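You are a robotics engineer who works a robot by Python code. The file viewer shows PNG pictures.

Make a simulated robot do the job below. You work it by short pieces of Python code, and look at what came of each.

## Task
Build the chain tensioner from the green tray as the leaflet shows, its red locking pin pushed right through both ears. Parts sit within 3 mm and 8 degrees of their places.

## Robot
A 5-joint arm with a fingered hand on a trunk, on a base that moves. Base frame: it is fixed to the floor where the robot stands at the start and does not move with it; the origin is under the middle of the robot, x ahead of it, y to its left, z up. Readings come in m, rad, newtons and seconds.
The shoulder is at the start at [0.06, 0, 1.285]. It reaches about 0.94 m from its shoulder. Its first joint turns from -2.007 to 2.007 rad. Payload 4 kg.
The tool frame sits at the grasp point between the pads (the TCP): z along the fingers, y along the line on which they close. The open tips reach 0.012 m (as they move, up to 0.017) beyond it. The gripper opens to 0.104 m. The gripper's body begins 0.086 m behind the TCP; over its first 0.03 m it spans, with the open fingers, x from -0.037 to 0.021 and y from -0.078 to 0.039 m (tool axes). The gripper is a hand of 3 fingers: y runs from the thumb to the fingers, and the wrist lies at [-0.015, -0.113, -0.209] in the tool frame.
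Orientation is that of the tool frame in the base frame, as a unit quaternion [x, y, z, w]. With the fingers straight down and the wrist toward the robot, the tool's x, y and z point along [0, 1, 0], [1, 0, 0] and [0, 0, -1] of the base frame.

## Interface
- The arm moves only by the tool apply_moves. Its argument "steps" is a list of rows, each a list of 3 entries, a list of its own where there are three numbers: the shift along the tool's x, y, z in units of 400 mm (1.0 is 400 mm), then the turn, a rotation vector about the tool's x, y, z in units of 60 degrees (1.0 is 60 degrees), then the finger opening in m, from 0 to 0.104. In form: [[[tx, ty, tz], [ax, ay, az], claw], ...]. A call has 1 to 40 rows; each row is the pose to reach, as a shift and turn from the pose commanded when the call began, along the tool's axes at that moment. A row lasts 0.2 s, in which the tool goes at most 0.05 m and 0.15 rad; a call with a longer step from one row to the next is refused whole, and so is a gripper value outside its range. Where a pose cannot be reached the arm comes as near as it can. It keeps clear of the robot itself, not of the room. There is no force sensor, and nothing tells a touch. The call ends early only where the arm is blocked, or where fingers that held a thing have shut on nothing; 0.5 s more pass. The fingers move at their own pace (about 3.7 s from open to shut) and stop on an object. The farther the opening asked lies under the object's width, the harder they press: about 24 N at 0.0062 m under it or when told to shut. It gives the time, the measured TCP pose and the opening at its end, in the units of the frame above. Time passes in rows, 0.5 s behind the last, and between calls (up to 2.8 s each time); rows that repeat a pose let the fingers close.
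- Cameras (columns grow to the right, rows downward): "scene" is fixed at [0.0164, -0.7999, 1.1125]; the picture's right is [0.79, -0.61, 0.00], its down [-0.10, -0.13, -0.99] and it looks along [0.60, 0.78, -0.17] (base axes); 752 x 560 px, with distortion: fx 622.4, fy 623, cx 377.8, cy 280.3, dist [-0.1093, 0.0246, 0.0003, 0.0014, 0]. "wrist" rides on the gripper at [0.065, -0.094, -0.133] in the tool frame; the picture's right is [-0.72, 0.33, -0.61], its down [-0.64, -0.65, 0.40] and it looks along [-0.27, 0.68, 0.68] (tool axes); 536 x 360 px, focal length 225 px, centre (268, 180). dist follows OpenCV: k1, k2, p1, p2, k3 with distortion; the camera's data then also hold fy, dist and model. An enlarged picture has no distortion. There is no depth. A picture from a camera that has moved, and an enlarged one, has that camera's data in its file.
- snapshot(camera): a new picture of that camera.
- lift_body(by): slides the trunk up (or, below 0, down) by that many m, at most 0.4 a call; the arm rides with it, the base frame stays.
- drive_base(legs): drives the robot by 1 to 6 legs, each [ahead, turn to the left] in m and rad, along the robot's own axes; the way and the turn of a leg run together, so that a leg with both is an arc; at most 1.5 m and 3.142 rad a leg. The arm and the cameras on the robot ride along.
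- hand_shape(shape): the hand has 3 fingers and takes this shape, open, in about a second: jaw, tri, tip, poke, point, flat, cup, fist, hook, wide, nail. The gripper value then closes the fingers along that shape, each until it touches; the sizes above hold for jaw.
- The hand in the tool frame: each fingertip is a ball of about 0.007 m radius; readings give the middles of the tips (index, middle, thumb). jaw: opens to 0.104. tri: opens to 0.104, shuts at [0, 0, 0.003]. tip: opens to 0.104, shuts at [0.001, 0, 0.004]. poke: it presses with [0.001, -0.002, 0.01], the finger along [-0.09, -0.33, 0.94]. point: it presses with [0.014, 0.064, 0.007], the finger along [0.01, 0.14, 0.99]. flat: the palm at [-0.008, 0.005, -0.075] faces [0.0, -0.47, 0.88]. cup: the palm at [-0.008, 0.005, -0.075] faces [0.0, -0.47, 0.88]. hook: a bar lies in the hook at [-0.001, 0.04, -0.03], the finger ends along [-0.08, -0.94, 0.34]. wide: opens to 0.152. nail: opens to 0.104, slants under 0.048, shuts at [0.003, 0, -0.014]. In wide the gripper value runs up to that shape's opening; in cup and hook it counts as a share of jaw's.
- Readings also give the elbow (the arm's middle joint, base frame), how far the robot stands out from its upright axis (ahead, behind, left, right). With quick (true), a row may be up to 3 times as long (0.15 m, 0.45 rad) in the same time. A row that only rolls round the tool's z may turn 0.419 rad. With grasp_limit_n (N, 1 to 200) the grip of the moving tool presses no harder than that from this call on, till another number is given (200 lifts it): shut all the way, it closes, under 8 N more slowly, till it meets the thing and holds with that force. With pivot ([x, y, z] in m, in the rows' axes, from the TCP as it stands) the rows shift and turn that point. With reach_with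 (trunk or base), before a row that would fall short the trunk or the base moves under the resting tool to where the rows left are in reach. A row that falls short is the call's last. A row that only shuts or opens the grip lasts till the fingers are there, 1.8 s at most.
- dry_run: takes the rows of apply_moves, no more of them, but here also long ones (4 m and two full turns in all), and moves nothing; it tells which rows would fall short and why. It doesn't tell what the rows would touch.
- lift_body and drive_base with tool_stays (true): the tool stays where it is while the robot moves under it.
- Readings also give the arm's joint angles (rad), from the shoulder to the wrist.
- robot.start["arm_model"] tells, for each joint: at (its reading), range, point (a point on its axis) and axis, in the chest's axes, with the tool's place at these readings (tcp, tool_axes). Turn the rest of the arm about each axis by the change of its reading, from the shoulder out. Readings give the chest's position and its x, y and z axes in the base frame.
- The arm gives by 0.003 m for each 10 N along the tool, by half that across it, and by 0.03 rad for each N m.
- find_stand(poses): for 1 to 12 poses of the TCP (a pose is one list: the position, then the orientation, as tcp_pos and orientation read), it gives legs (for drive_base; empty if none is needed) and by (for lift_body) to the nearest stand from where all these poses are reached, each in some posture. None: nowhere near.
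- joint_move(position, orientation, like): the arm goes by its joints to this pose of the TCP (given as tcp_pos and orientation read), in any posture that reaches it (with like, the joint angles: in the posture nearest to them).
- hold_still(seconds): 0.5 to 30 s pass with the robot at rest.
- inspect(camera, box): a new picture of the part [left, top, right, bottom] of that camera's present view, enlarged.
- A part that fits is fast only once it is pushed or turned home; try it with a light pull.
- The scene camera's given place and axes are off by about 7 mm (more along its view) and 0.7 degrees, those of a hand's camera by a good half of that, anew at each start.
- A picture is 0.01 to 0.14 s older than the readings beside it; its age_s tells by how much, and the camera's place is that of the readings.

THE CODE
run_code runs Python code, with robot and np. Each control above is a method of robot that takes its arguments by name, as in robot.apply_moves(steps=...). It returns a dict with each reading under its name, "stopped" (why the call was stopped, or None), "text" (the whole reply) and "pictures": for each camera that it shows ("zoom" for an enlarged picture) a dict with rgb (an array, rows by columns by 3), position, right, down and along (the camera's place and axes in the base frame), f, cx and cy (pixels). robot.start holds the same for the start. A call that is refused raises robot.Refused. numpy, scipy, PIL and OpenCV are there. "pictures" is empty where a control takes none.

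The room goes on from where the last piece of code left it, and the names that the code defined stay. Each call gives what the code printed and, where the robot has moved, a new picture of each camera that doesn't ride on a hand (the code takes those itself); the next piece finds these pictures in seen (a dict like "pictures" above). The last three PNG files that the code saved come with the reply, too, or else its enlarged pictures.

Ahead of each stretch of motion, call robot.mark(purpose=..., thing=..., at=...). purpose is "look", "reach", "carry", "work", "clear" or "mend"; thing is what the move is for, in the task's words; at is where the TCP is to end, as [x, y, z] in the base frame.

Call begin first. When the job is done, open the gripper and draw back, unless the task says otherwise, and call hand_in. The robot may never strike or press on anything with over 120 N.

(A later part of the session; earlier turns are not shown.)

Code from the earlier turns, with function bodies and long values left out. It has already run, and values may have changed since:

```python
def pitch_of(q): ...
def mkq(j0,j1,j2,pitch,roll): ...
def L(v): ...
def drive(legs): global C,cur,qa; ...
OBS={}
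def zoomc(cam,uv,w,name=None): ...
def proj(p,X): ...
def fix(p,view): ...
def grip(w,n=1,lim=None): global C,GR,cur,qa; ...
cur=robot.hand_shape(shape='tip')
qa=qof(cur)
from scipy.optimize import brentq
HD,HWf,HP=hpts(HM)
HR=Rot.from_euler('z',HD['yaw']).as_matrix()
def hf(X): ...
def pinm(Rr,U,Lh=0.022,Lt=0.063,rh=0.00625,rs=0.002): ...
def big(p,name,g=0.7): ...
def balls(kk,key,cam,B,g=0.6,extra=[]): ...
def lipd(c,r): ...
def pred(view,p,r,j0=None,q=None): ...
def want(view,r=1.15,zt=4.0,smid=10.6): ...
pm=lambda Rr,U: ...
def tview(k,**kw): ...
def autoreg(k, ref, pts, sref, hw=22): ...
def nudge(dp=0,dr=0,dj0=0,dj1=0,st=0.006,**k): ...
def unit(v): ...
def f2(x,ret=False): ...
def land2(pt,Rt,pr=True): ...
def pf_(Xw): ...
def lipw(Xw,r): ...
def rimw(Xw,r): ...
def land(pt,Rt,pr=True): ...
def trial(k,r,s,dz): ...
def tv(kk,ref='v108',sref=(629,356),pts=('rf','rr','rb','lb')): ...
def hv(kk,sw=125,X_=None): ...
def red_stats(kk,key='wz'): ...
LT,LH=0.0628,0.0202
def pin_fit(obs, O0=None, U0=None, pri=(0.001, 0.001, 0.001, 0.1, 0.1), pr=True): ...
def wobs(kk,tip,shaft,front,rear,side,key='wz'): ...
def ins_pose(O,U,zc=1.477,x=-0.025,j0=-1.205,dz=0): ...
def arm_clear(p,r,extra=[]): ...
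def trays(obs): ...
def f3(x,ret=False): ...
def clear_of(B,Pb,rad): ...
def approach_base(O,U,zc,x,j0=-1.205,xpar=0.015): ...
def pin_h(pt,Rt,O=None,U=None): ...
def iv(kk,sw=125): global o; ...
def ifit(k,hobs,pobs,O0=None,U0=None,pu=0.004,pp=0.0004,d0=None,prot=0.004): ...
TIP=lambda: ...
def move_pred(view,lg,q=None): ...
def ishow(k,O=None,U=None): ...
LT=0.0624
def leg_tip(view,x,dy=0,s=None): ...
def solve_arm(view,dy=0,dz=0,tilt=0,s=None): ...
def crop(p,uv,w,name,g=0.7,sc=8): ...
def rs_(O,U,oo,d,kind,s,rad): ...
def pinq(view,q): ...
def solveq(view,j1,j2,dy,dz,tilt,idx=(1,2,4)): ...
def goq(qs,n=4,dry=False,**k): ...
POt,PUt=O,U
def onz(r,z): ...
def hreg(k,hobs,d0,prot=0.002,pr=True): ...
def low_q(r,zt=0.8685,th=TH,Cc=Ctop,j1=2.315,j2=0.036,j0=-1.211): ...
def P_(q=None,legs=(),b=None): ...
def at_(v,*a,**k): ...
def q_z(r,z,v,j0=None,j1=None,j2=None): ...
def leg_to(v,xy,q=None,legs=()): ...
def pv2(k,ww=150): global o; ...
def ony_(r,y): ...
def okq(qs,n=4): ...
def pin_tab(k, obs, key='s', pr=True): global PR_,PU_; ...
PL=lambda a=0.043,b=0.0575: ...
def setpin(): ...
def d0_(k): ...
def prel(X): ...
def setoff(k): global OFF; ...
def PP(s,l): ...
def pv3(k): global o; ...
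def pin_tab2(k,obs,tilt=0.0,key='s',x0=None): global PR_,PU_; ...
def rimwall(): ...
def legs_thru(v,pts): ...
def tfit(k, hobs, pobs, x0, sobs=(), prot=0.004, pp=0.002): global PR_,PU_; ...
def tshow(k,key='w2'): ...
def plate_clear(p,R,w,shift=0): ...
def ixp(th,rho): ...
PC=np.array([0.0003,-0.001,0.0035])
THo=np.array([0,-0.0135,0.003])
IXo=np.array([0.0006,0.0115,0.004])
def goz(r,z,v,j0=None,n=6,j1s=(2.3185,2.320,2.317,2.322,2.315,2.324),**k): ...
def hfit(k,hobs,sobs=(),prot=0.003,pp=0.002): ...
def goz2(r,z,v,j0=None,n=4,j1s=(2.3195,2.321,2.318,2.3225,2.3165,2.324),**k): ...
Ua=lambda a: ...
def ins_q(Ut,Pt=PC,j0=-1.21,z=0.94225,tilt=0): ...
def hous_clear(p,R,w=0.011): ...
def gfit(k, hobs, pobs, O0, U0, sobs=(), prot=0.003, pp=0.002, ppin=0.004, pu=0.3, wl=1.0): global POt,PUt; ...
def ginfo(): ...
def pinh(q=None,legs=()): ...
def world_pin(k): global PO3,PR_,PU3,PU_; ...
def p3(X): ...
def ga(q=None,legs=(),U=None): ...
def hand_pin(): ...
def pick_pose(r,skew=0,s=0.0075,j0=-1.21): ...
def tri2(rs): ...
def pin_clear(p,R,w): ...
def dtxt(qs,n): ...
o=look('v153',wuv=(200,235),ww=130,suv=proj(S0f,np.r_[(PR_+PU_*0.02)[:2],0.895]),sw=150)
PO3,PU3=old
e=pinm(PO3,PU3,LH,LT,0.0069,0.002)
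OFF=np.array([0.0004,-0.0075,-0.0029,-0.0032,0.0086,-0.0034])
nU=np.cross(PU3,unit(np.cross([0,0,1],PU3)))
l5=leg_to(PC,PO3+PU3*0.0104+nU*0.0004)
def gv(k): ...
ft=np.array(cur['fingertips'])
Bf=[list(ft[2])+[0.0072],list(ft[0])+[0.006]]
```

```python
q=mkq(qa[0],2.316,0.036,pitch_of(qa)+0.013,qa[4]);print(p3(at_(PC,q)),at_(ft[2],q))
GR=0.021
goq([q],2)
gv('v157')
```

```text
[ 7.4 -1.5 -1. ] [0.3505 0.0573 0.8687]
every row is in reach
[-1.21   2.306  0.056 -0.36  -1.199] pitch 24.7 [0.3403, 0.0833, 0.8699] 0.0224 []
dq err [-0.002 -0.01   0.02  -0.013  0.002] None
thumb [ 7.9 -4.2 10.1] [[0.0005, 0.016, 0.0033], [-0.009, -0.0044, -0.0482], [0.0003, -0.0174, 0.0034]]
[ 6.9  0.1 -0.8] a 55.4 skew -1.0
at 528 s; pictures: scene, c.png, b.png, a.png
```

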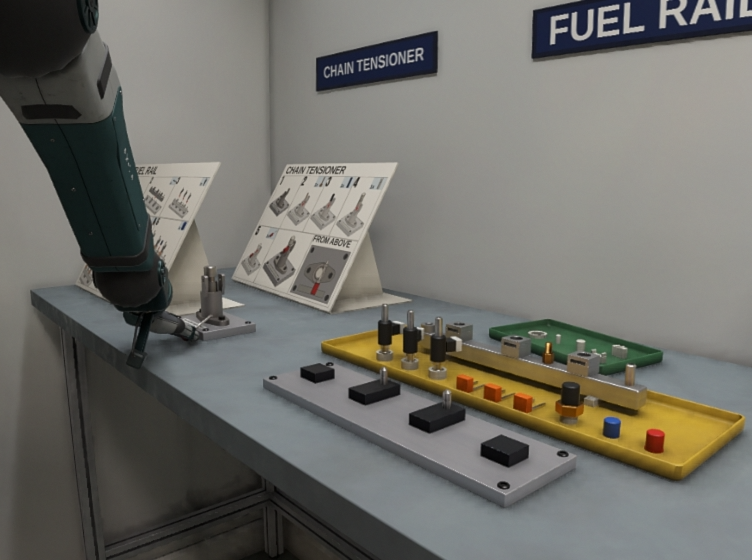

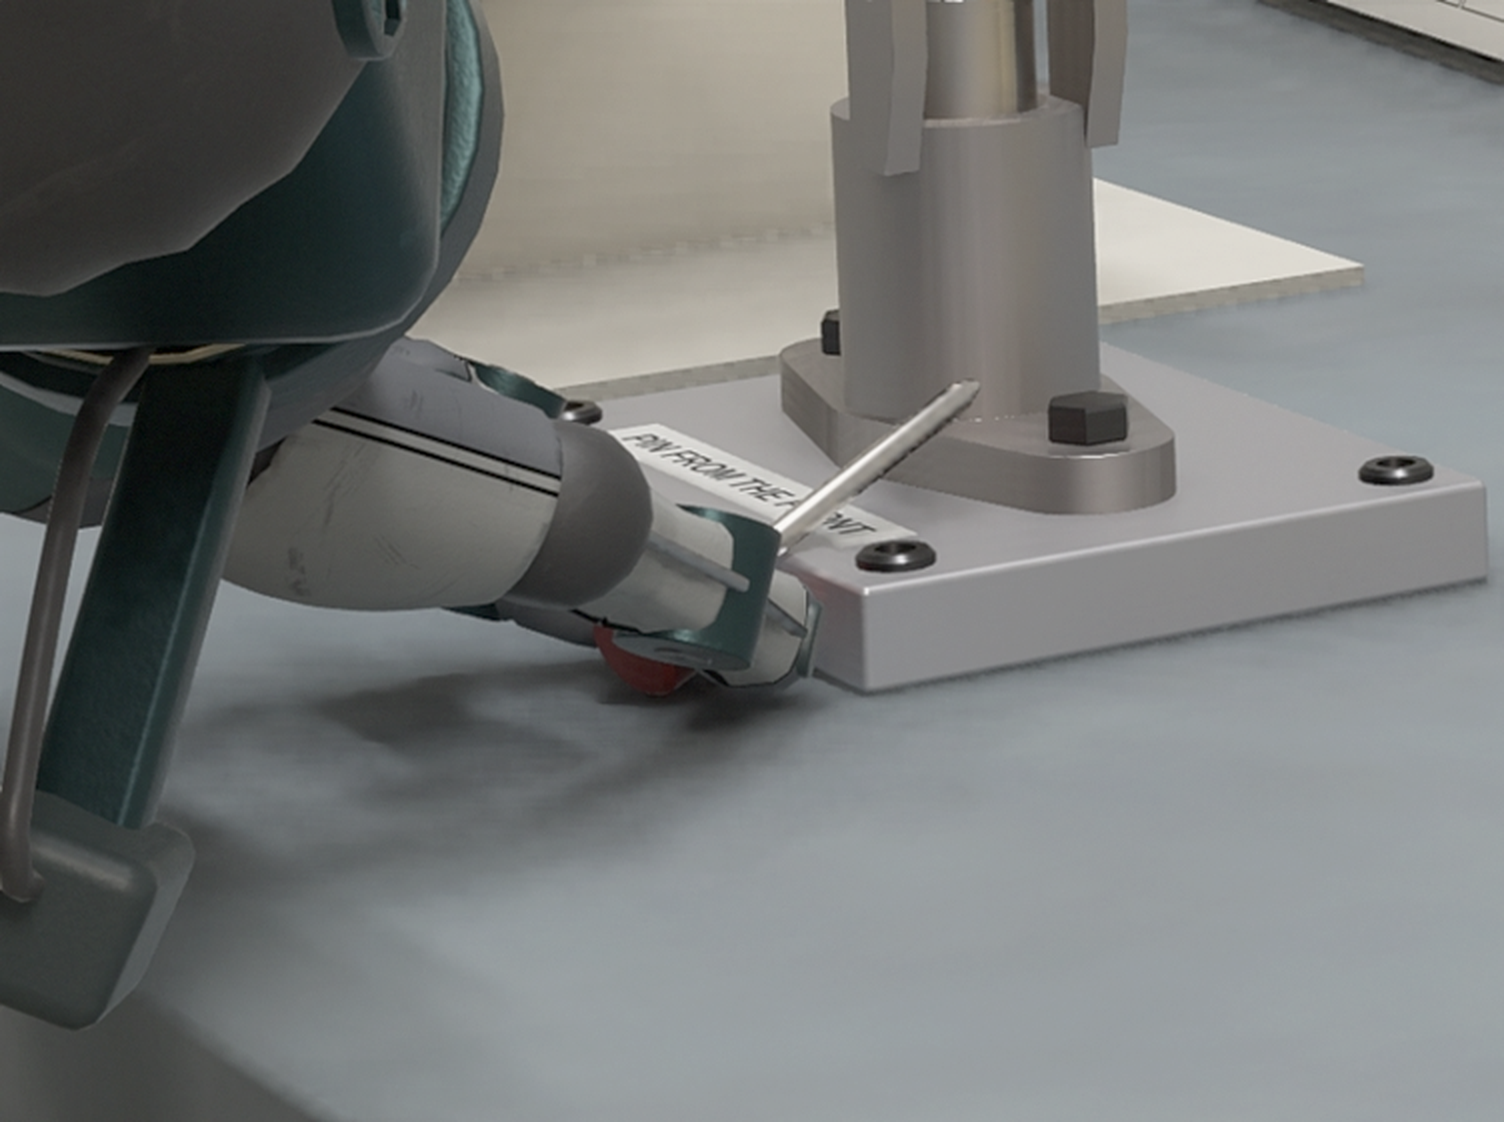

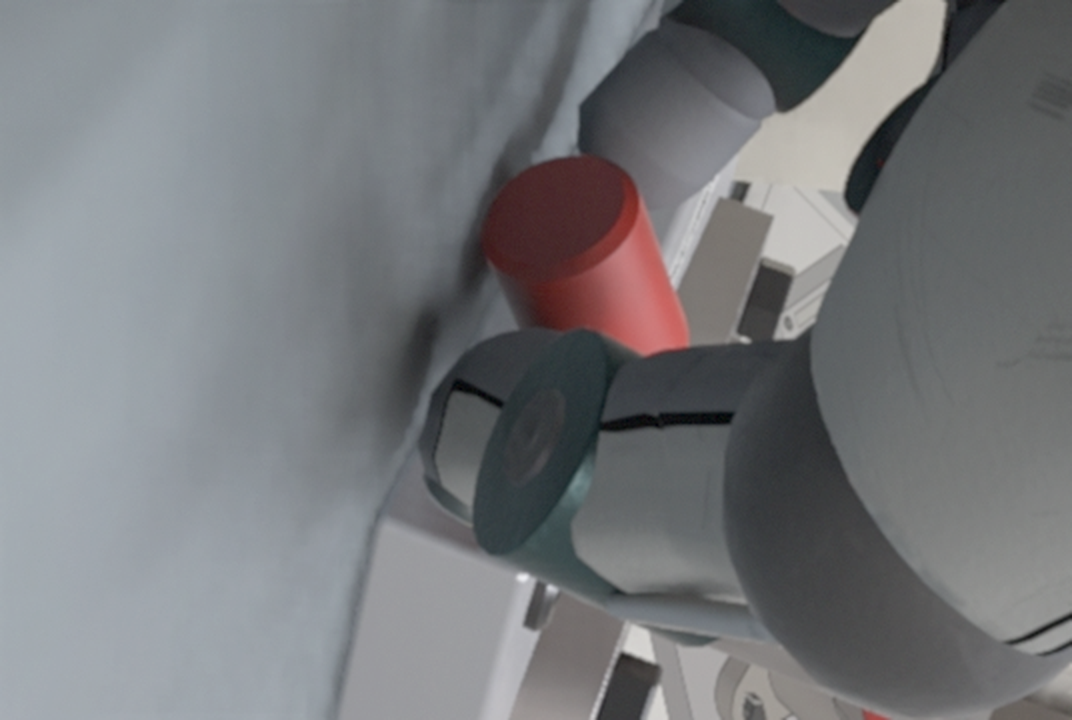

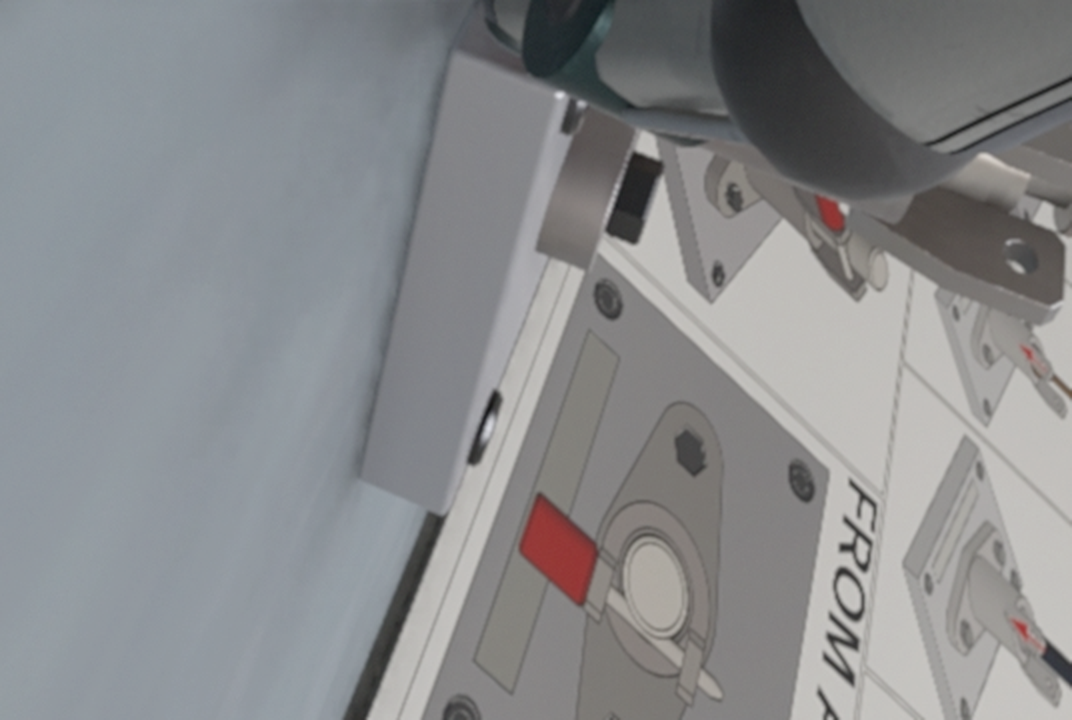

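```python
ft=np.array(cur['fingertips']);O0,U0=hand_pin()
print([( (proj(fix(o['s'],'S'),x)+.5)*2-.5).round(0) for x in (PO3,PO3+PU3*LT)])
gfit('v157',[('FRb','w3',379,516),('FRt','w3',522,577),('h2','w4',1021,257),('RRb','w4',361,477),('RRt','w4',442,516)],
 [('w3',555,211,'c',0,0),('w3',688,335,'r',LH-0.001,0.0069),('s',630,656,'c',0,0),('s',974,385,'c',LT,0)],O0,U0,sobs=[(ft[2],754,630)],pp=0.003,prot=0.005,ppin=0.001,pu=0.01)
world_pin('v157');pinh();print(p3(at_(PC)),at_(ft[0]),at_(ft[2]))
Bf=[list(ft[2])+[0.0072],list(ft[0])+[0.006]];e=pinm(PO3,PU3,LH,LT,0.0069,0.002)
balls('v157','s','s',Bf,extra=e).save('c.png');balls('v157','w3','w',Bf,extra=e).save('b.png')
```

```text
[array([634., 655.]), array([983., 383.])]
dd [ 0.0007 -0.0009  0.001   0.0027  0.0015  0.0034] res [ 0.4 -0.3  0.4 -0.2  0.2 -0.1 -0.  -0.   0.2  0.3 -0.4  0.1 -0.4  0.6 -0.7  0.  -0.   0.1  0.2 -0.1 -0.  -0.2 -0.1  0.1  0.2  0.7 -0.   0.8]
OFF [ 0.0015 -0.001  -0.0015  0.0053  0.0089  0.0052] vs reading [ 0.0001 -0.0047  0.0016]
U [-0.822 -0.014  0.569] a 55.2 skew -0.6 pinch s 8.2 off-centre 0.3 tips apart 33.4 n [-0.57  0.   -0.82] axis pt [0.0002 0.0001 0.0031]
rear [-69.1 -43.6 866.5] tip [-13.4 -28.8 890.6] yaw 14.9 tilt 22.7 | at edge: s 28.1 y -37.0 z 877.3
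[ 8.4 -1.1 -0.4] [0.3372 0.0945 0.8696] [0.3489 0.0632 0.8691]
at 528 s; pictures: c.png, b.png
```

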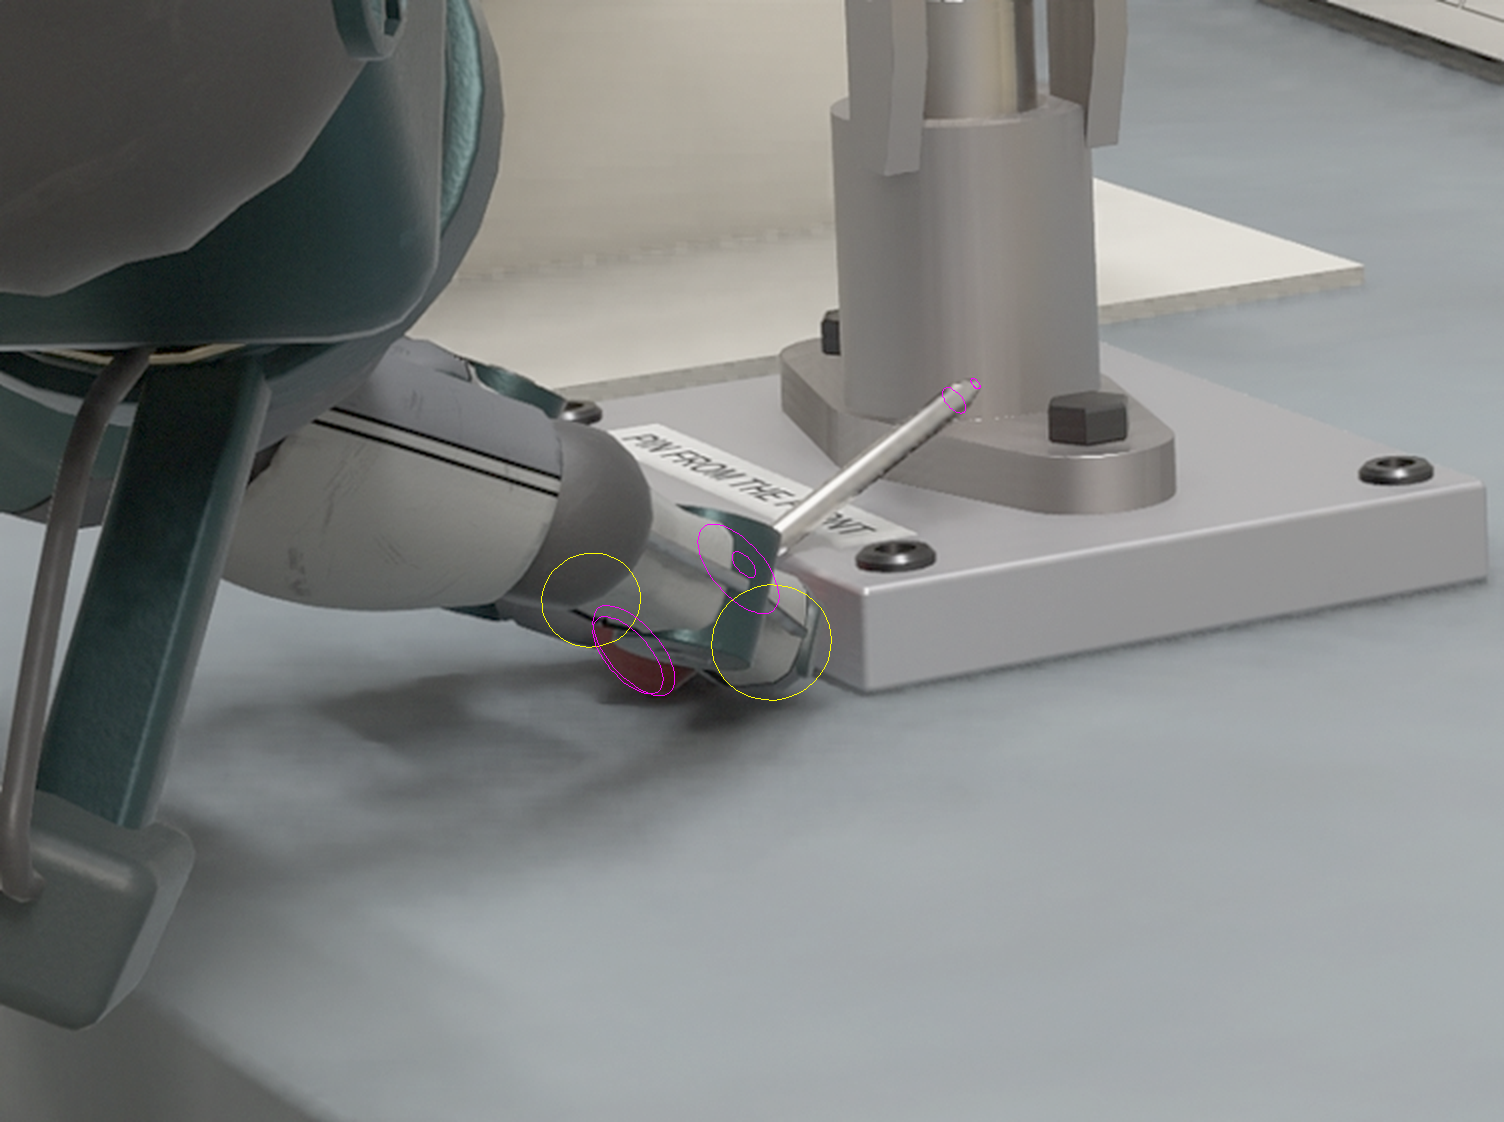

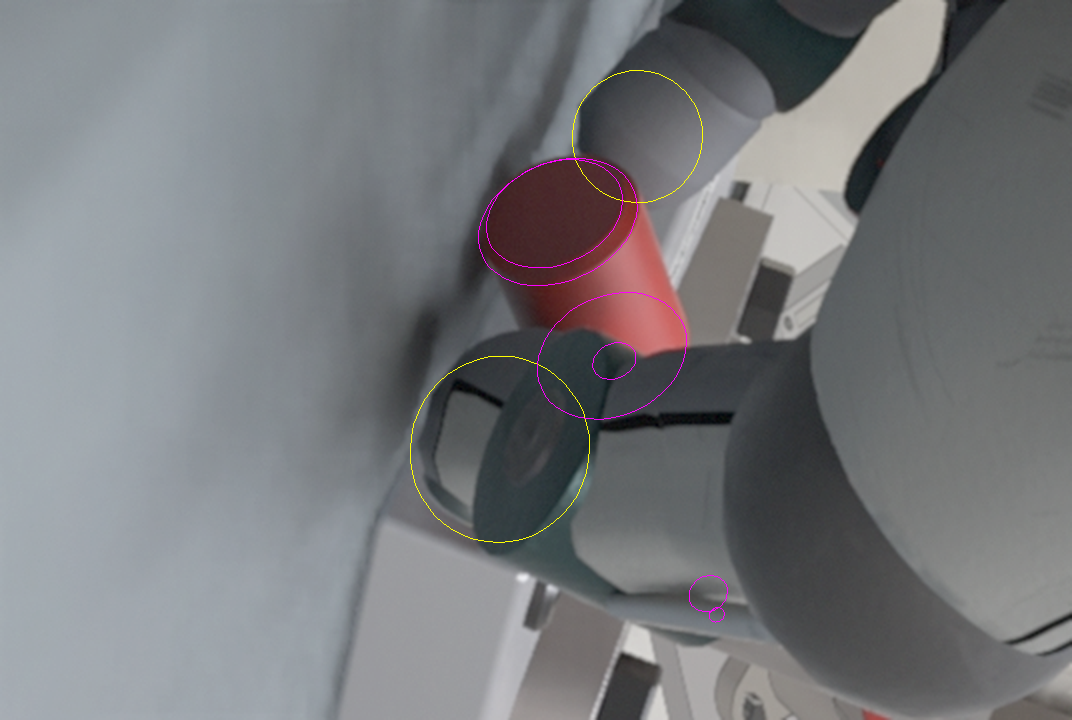

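```python
grip(0.0,8,lim=5)
gv('v158');ft=np.array(cur['fingertips']);print(np.linalg.norm(ft[0]-ft[2]))
```

```text
grip 0.0079 [[0.0008, 0.0122, 0.0043], [-0.0088, -0.0023, -0.0557], [0.0002, -0.0121, 0.0031]] [-1.208  2.313  0.045 -0.356 -1.201] [0.3398, 0.0817, 0.8727] [] 530.7
thumb [ 8.9 -7.4 10.6] [[0.0008, 0.0122, 0.0043], [-0.0088, -0.0023, -0.0557], [0.0002, -0.0121, 0.0031]]
[ 8.5 -2.8 -0.9] a 55.2 skew -0.6
0.024337008854828486
at 531 s; pictures: scene, c.png, b.png, a.png
```

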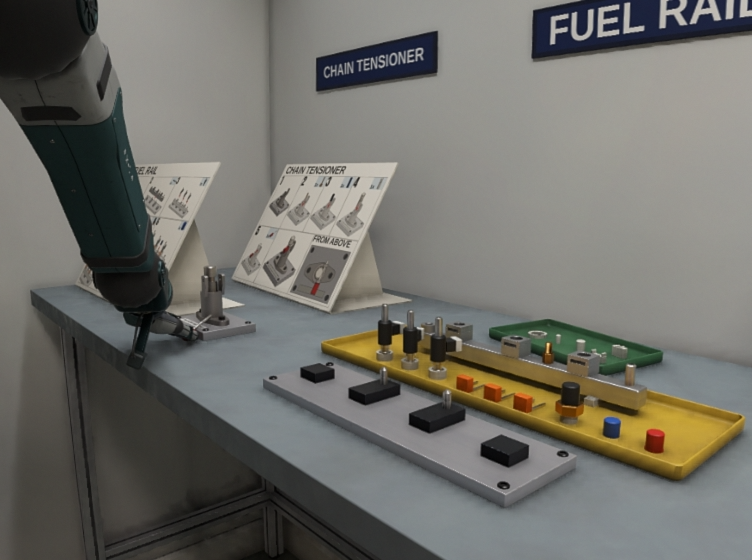

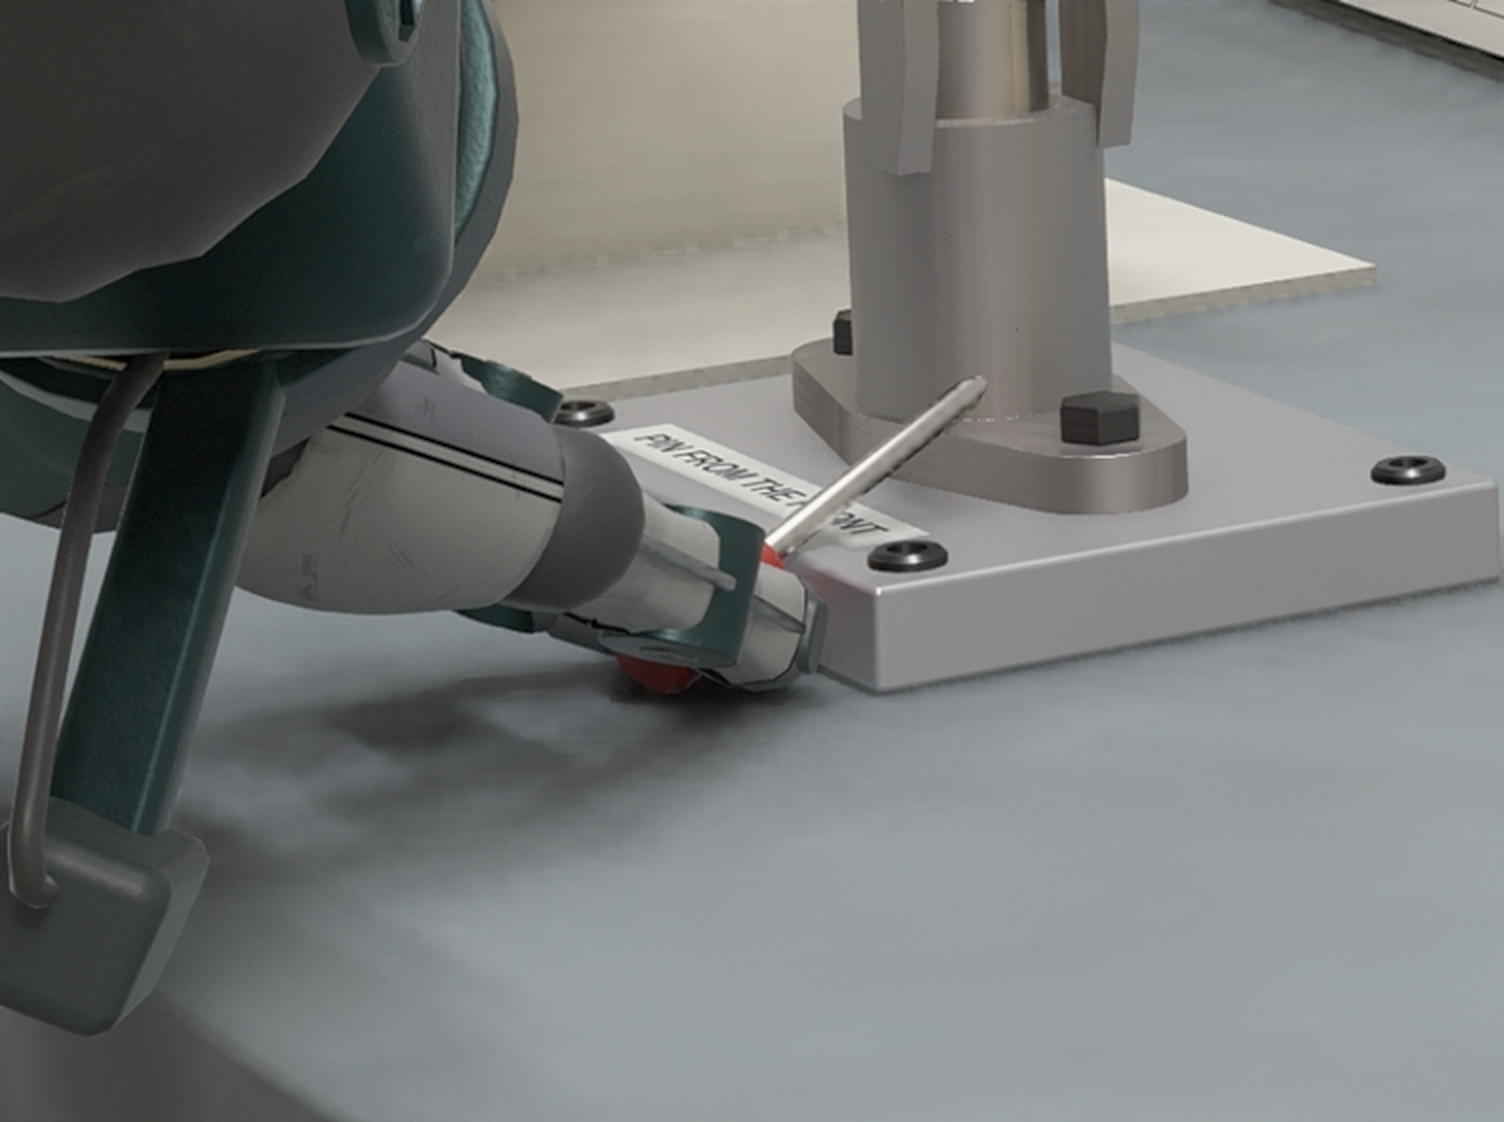

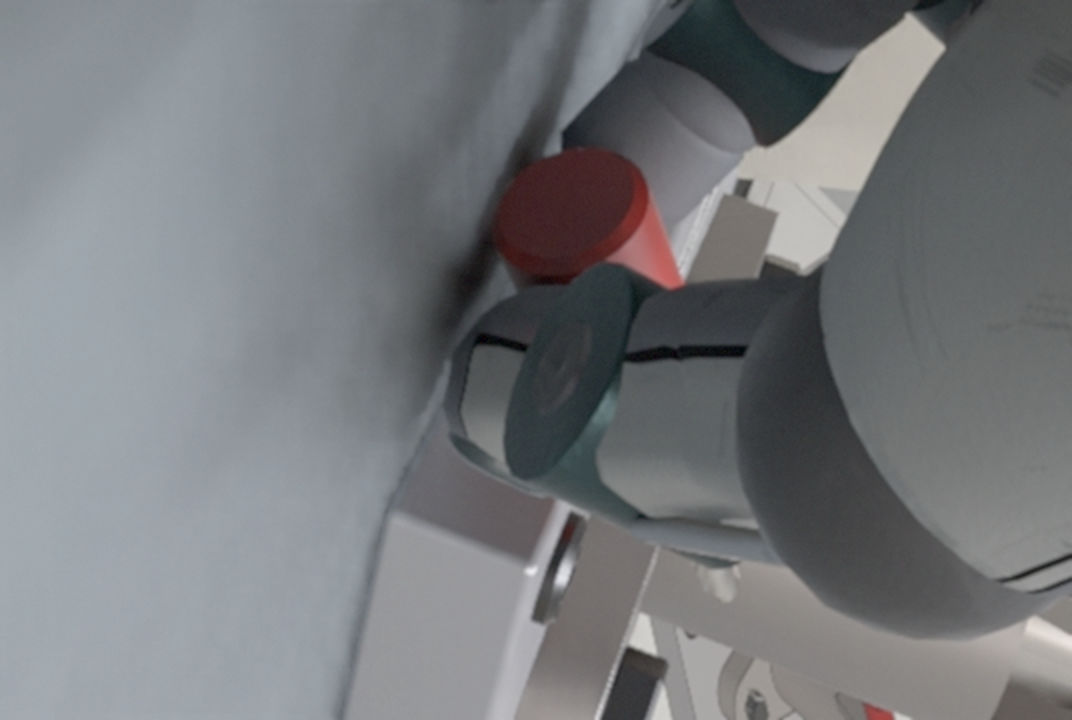

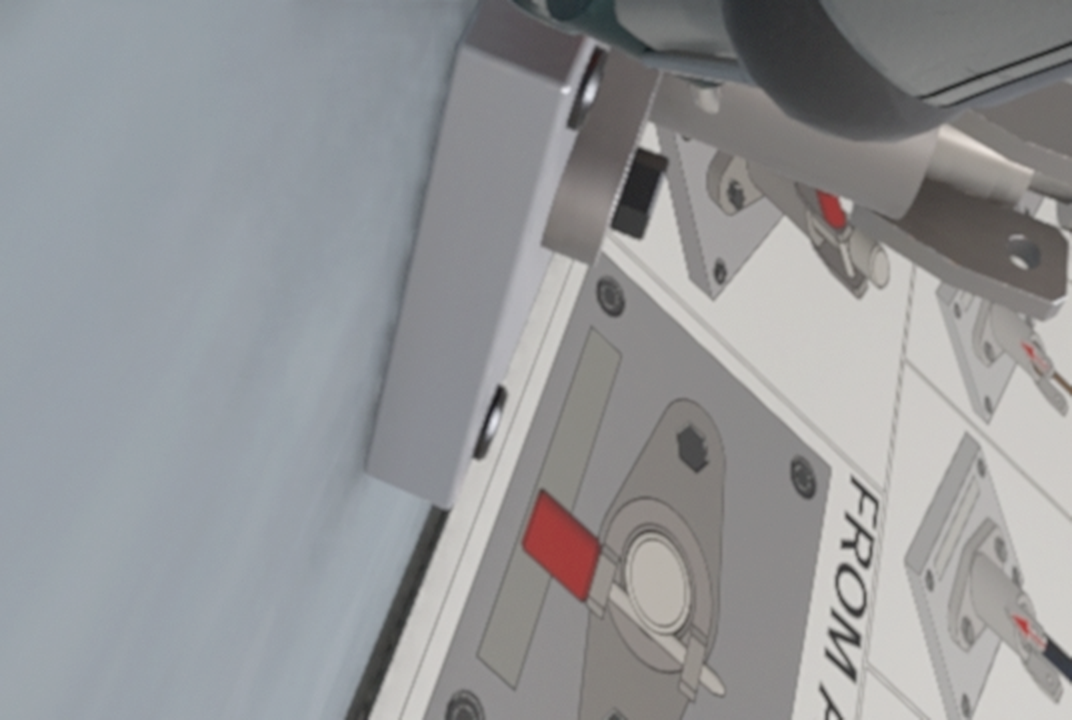

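```python
O0,U0=POt.copy(),PUt.copy()
gfit('v158',[('FRb','w3',388,509),('FRt','w3',530,570),('h2','w4',1023,252),('RRb','w4',365,470),('RRt','w4',447,510)],
 [('w3',567,203,'c',0,0),('w3',725,595,'c',LT,0),('s',636,653,'c',0,0),('s',981,381,'c',LT,0)],O0,U0,pp=0.003,prot=0.005,ppin=0.0015,pu=0.02)
world_pin('v158');pinh();print(p3(at_(PC)))
Bf=[list(ft[2])+[0.0072],list(ft[0])+[0.006]];e=pinm(PO3,PU3,LH,LT,0.0069,0.002)
balls('v158','s','s',Bf,extra=e).save('c.png');balls('v158','w3','w',Bf,extra=e).save('b.png')
# earlier grips for comparison
for k in OBS:
    try:
        r=OBS[k].get('r') or OBS[k].get('cur')
        if r and int(k[1:])>=95 and r['gripper_width']<0.016:
            f=np.array(r['fingertips']);print(k,r['gripper_width'],round(np.linalg.norm(f[0]-f[2])*1e3,1),end=' | ')
    except Exception as ex: pass
print(OBS['v158'].keys())
```

```text
dd [-0.0003  0.0008 -0.      0.0031 -0.0006  0.0017] res [ 0.4 -0.4  0.4 -0.2  0.2 -0.2 -0.  -0.   0.1  0.3 -0.4  0.2 -0.3  0.5 -0.6  0.  -0.  -0.1 -0.1  0.1  0.1  0.   0.   0.1  0.1 -0.1 -0. ]
OFF [ 0.0012 -0.0002 -0.0015  0.0083  0.0083  0.0069] vs reading [ 0.0011 -0.0038 -0.0016]
U [-0.818  0.     0.575] a 54.9 skew 0.2 pinch s 8.4 off-centre 1.4 tips apart 24.3 n [-0.57  0.05 -0.82] axis pt [-0.0003  0.0014  0.0026]
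rear [-69.3 -43.3 866.7] tip [-13.8 -27.6 890.6] yaw 15.8 tilt 22.5 | at edge: s 28.4 y -36.1 z 877.6
[ 8.5 -2.4 -1.1]
v95 0.0142 31.5 | v96 0.0142 31.5 | v97 0.0142 31.5 | v106 0.0096 25.1 | v107 0.0068 15.3 | v113 0.0106 25.4 | v114 0.0107 25.5 | v115 0.009 25.5 | v116 0.009 25.5 | v117 0.009 25.5 | v118 0.0089 25.5 | v119 0.0089 25.5 | v120 0.0089 25.5 | v121 0.0089 25.5 | v122 0.0089 25.5 | v123 0.0089 25.5 | v124 0.0088 24.1 | v125 0.0088 24.1 | v126 0.0092 24.4 | v127 0.0113 24.6 | v128 0.0 12.4 | v129 0.0 12.1 | v130 0.0 12.4 | v131 0.0 13.1 | v132 0.0 10.8 | v133 0.0 10.8 | v134 0.0 11.2 | v135 0.0 12.0 | v136 0.0 11.1 | v137 0.0 11.4 | v142 0.0156 27.0 | v143 0.0121 23.7 | v144 0.0071 21.1 | v146 0.0097 25.9 | v147 0.0097 25.9 | v148 0.0097 25.9 | v158 0.0079 24.3 | dict_keys(['r', 'w', 'wz', 's', 'raw', 'nom', 'w2', 'w3', 'w4'])
at 531 s; pictures: c.png, b.png
```

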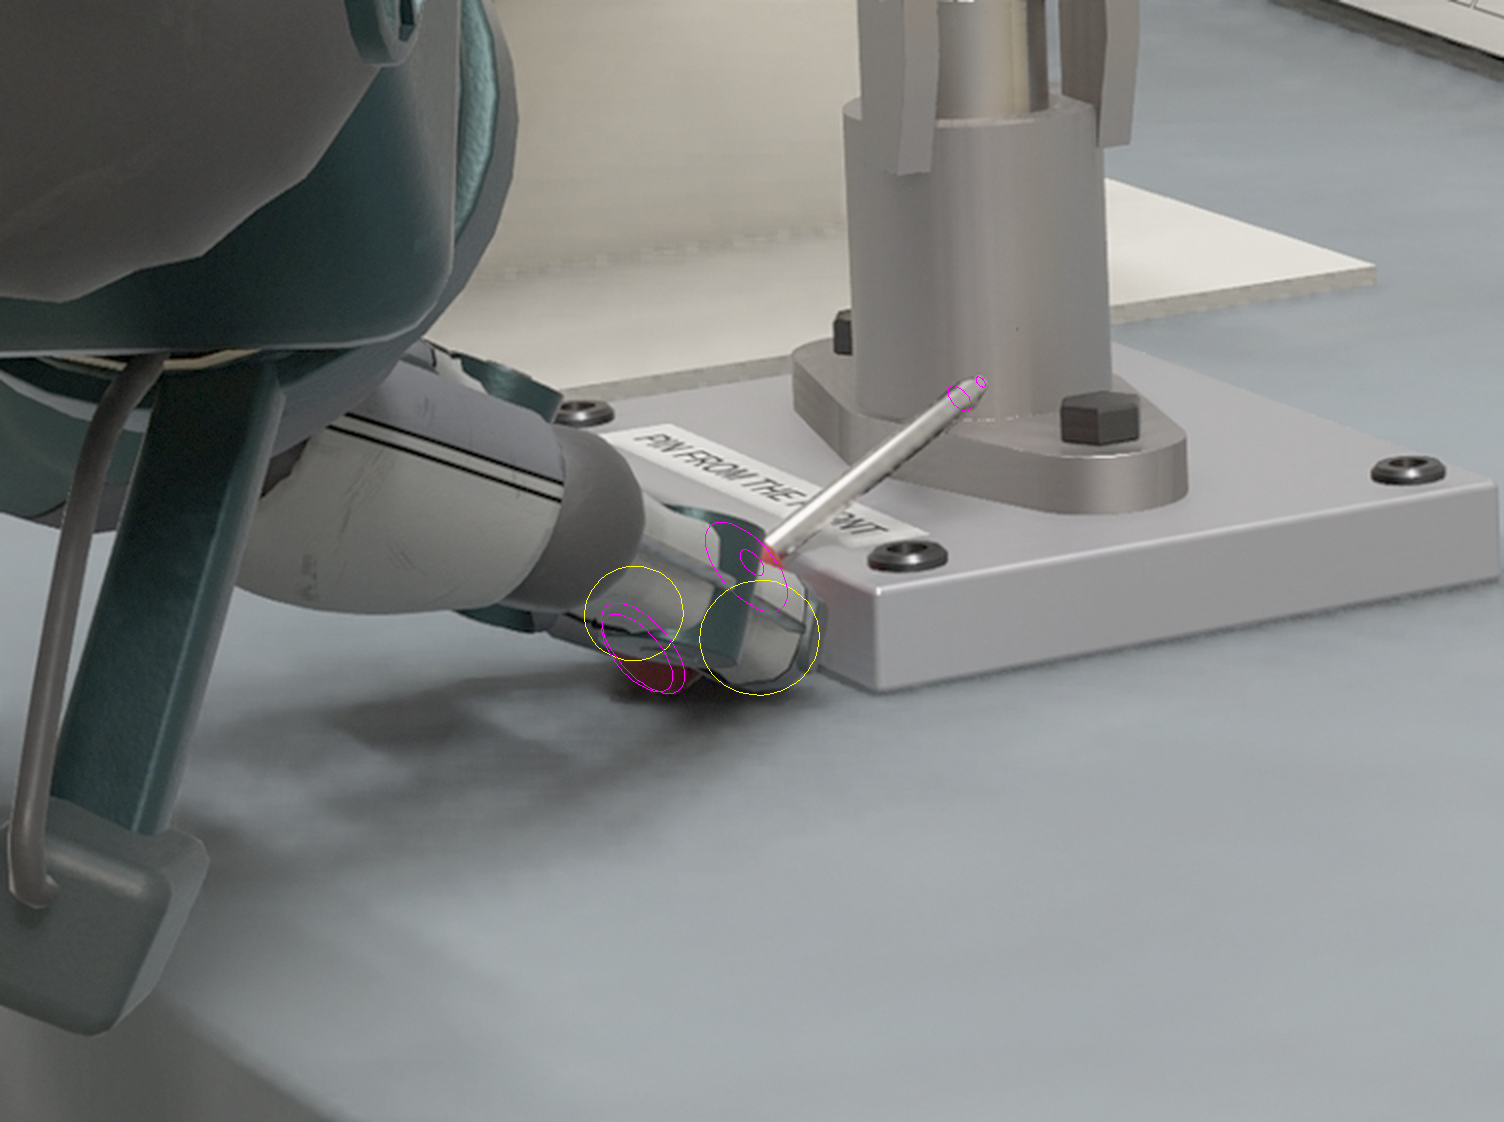

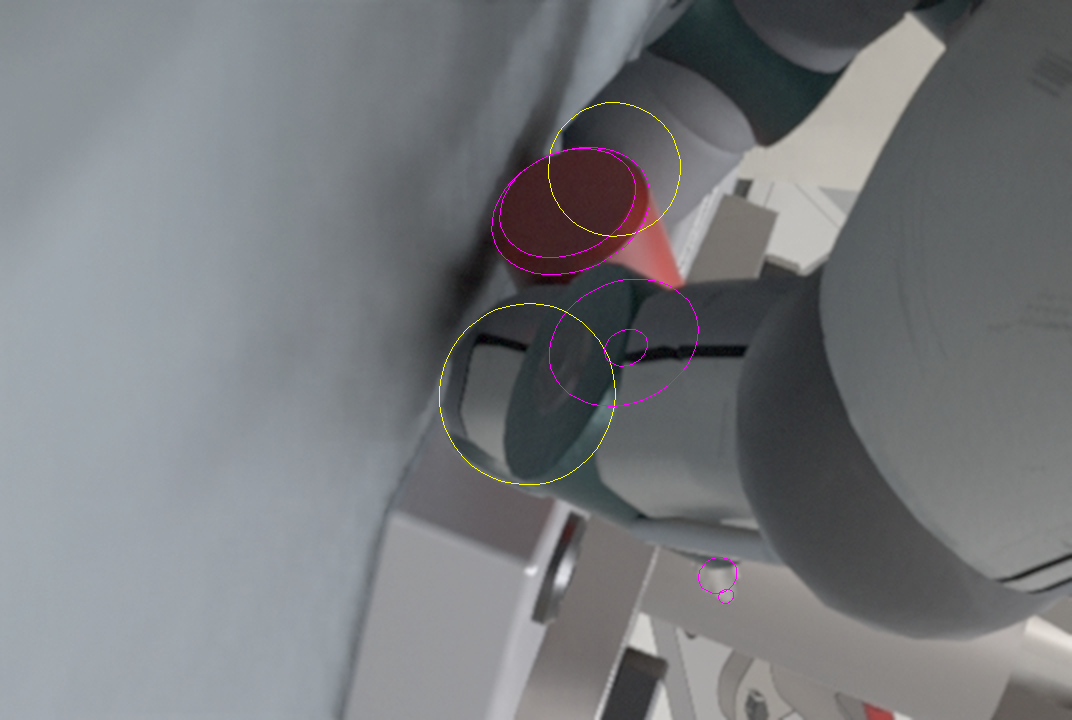

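```python
o['w5']=zoomc('wrist',(255,240),110)
print(OBS['v146'].keys(),OBS['v146']['w3']['f'],o['w5']['f'],OBS['v146']['r']['fingertips'])
big(o['w5'],'a.png',0.6);big(OBS['v146']['w3'],'b.png',0.6)
```

```text
dict_keys(['r', 'w', 'wz', 's', 'raw', 'nom', 'w2', 'w3']) 1093.6 1093.6 [[0.0012, 0.0122, 0.004], [-0.0081, -0.003, -0.0569], [-0.0005, -0.0136, 0.0029]]
at 531 s; pictures: a.png, b.png
```

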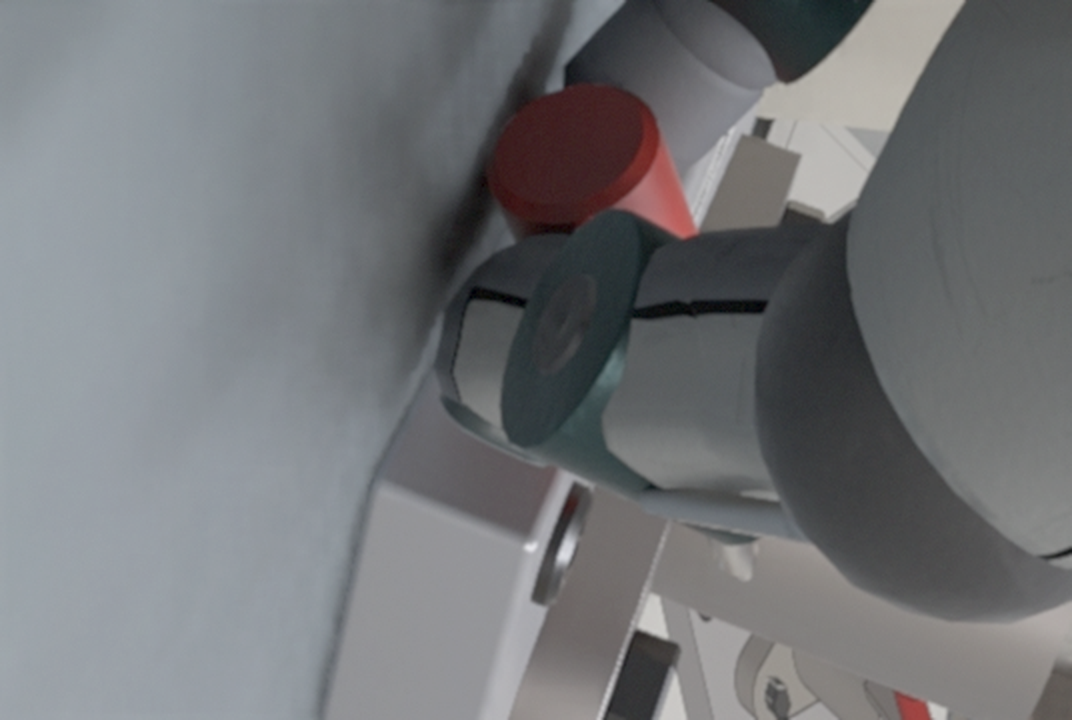

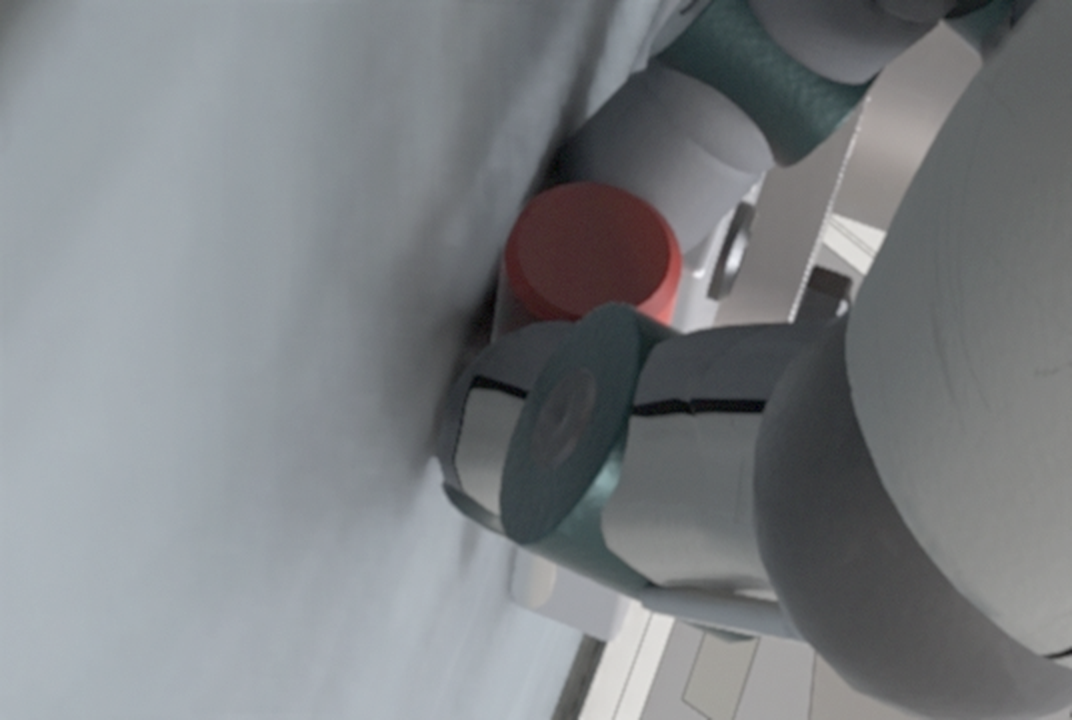

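```python
def pin_hclear(p,R):
    X=np.array([hf(p+R@(POt+PUt*s)) for s in np.linspace(0.02,LT,12)]);rr=np.hypot(X[:,0],X[:,1])
    cyl_=lambda r,zt:np.hypot(np.maximum(rr-r,0),np.maximum(X[:,2]-zt,0))
    d=np.abs(np.c_[np.abs(X[:,0]),X[:,1:]]-[0.0145,-0.0092,0.933])-[0.0024,0.0068,0.016];de=np.linalg.norm(np.maximum(d,0),axis=1)
    return round(float(np.minimum(np.minimum(cyl_(0.0169,0.923),cyl_(0.0098,0.9622)),de).min()-0.002)*1e3,1)
TP=POt+PUt*LT
def ins_base(qi,x,dy=0,yaw=0):
    TP=POt+PUt*LT
    h=brentq(lambda h:((P_(qi,b=(0,0,h))[1]@PUt)@HR)[1]-np.sin(np.radians(yaw)),-0.6,0.6)
    return np.r_[(HWf(x,-0.00925+dy,0.94225)-at_(TP,qi,b=(0,0,h)))[:2],h]
qi=ins_q(PUt,TP);print(qi)
for t in np.linspace(0,1,9):
    q=qa+(qi-qa)*t;pinh(q);print('      clear',pin_hclear(*P_(q)),plate_clear(*P_(q),0.01))
b0=np.array(cur['robot x, y, heading'])
for j0 in (-1.235,-1.21,-1.19):
    qj=ins_q(PUt,TP,j0);bi=ins_base(qj,-0.024);print(j0,qj,b0,bi,ins_base(qj,0.0253))
    l=leg_to(TP,HWf(-0.024,-0.00925,0),qj);print('  one leg',l);pinh(qj,[l])
```

```text
[-1.21    2.3185  0.036  -0.7302 -0.437 ]
rear [-69.3 -43.3 866.7] tip [-13.8 -27.6 890.6] yaw 15.8 tilt 22.5 | at edge: s 28.4 y -36.1 z 877.6
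      clear 11.9 (np.float64(5.4), 42)
rear [-69.5 -37.3 874.4] tip [-12.3 -25.7 896.6] yaw 11.5 tilt 20.9 | at edge: s 27.8 y -32.1 z 884.3
      clear 9.6 (np.float64(6.0), 42)
rear [-69.9 -31.4 882.5] tip [-11.3 -23.6 902.7] yaw 7.6 tilt 18.8 | at edge: s 27.6 y -27.9 z 891.4
      clear 7.3 (np.float64(8.7), 42)
rear [-70.6 -25.6 891.2] tip [-10.9 -21.2 908.7] yaw 4.2 tilt 16.3 | at edge: s 27.8 y -23.6 z 899.0
      clear 4.9 (np.float64(13.7), 42)
rear [-71.5 -20.  900.4] tip [-10.8 -18.5 914.9] yaw 1.4 tilt 13.5 | at edge: s 28.3 y -19.3 z 907.0
      clear 1.5 (np.float64(20.2), 42)
rear [-72.7 -14.5 910.1] tip [-11.3 -15.5 921.3] yaw -0.9 tilt 10.4 | at edge: s 29.2 y -15.0 z 915.3
      clear -2.0 (np.float64(27.8), 42)
rear [-74.1  -9.4 920.3] tip [-12.2 -12.2 927.9] yaw -2.6 tilt 7.1 | at edge: s 30.4 y -10.8 z 924.0
      clear -2.0 (np.float64(36.2), 42)
rear [-75.8  -4.7 931. ] tip [-13.6  -8.7 934.9] yaw -3.7 tilt 3.6 | at edge: s 31.9 y -6.8 z 933.0
      clear -2.0 (np.float64(45.5), 42)
rear [-77.7  -0.4 942.2] tip [-15.4  -5.1 942.2] yaw -4.3 tilt 0.0 | at edge: s 33.8 y -2.9 z 942.2
      clear -2.0 (np.float64(55.4), 42)
-1.235 [-1.235   2.3185  0.036  -0.7302 -0.4368] [-0.079  -0.5203 -0.133 ] [-0.0379 -0.5566 -0.083 ] [ 0.0113 -0.5533 -0.083 ]
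  one leg [-0.0159 -0.0371]
rear [-86.2  -3.8 942.3] tip [-24.   -9.3 942.2] yaw -5.0 tilt -0.0 | at edge: s 42.3 y -7.5 z 942.2
-1.21 [-1.21    2.3185  0.036  -0.7302 -0.437 ] [-0.079  -0.5203 -0.133 ] [-0.038 -0.558 -0.058] [ 0.0112 -0.5548 -0.058 ]
  one leg [-0.0184 -0.0156]
rear [-86.1  -3.6 942.3] tip [-24.   -9.3 942.2] yaw -5.2 tilt -0.0 | at edge: s 42.3 y -7.4 z 942.2
-1.19 [-1.19    2.3185  0.036  -0.7302 -0.4372] [-0.079  -0.5203 -0.133 ] [-0.0381 -0.5592 -0.038 ] [ 0.0111 -0.556  -0.038 ]
  one leg [-0.0202  0.0017]
rear [-86.1  -3.4 942.2] tip [-24.   -9.2 942.3] yaw -5.3 tilt 0.0 | at edge: s 42.3 y -7.4 z 942.3
at 531 s; pictures: none, as the robot has not moved
```

```python
robot.mark(purpose='carry',thing='red locking pin',at=L(HWf(-0.085,-0.0093,0.9422)))
def gopr(pitch,roll,j0=-1.21,n=3,m=3,j1s=(2.316,2.3185,2.314,2.320,2.3125,2.322),**k):
    for j1 in j1s:
        q=mkq(j0,j1,0.036,pitch,roll);q0_=mkq(qa[0],j1,0.036,pitch_of(qa),qa[4])
        for t0 in (0.1,0.0):
            qs=[q0_+(q-q0_)*t for t in np.linspace(t0,1,m+1)]
            if okq(qs,n):return goq(qs,n,**k)
    print('no way');return False
q=qa+(qi-qa)*0.25
gopr(pitch_of(q),q[4],n=2)
gv('v159');pinh()
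```

```text
every row is in reach
[-1.211  2.311  0.045 -0.445 -1.014] pitch 19.5 [0.3389, 0.0925, 0.8868] 0.0079 []
dq err [-0.001  -0.005   0.009  -0.0006 -0.004 ] None
thumb [10.6  5.2 25. ] [[0.0008, 0.0122, 0.0043], [-0.0088, -0.0023, -0.0557], [0.0002, -0.0121, 0.0031]]
[16.2 10.1 12.2] a 57.4 skew 8.1
rear [-70.9 -29.8 883. ] tip [-12.4 -21.7 903.1] yaw 7.9 tilt 18.9 | at edge: s 28.6 y -26.1 z 892.2
at 533 s; pictures: scene, c.png, b.png, a.png
```

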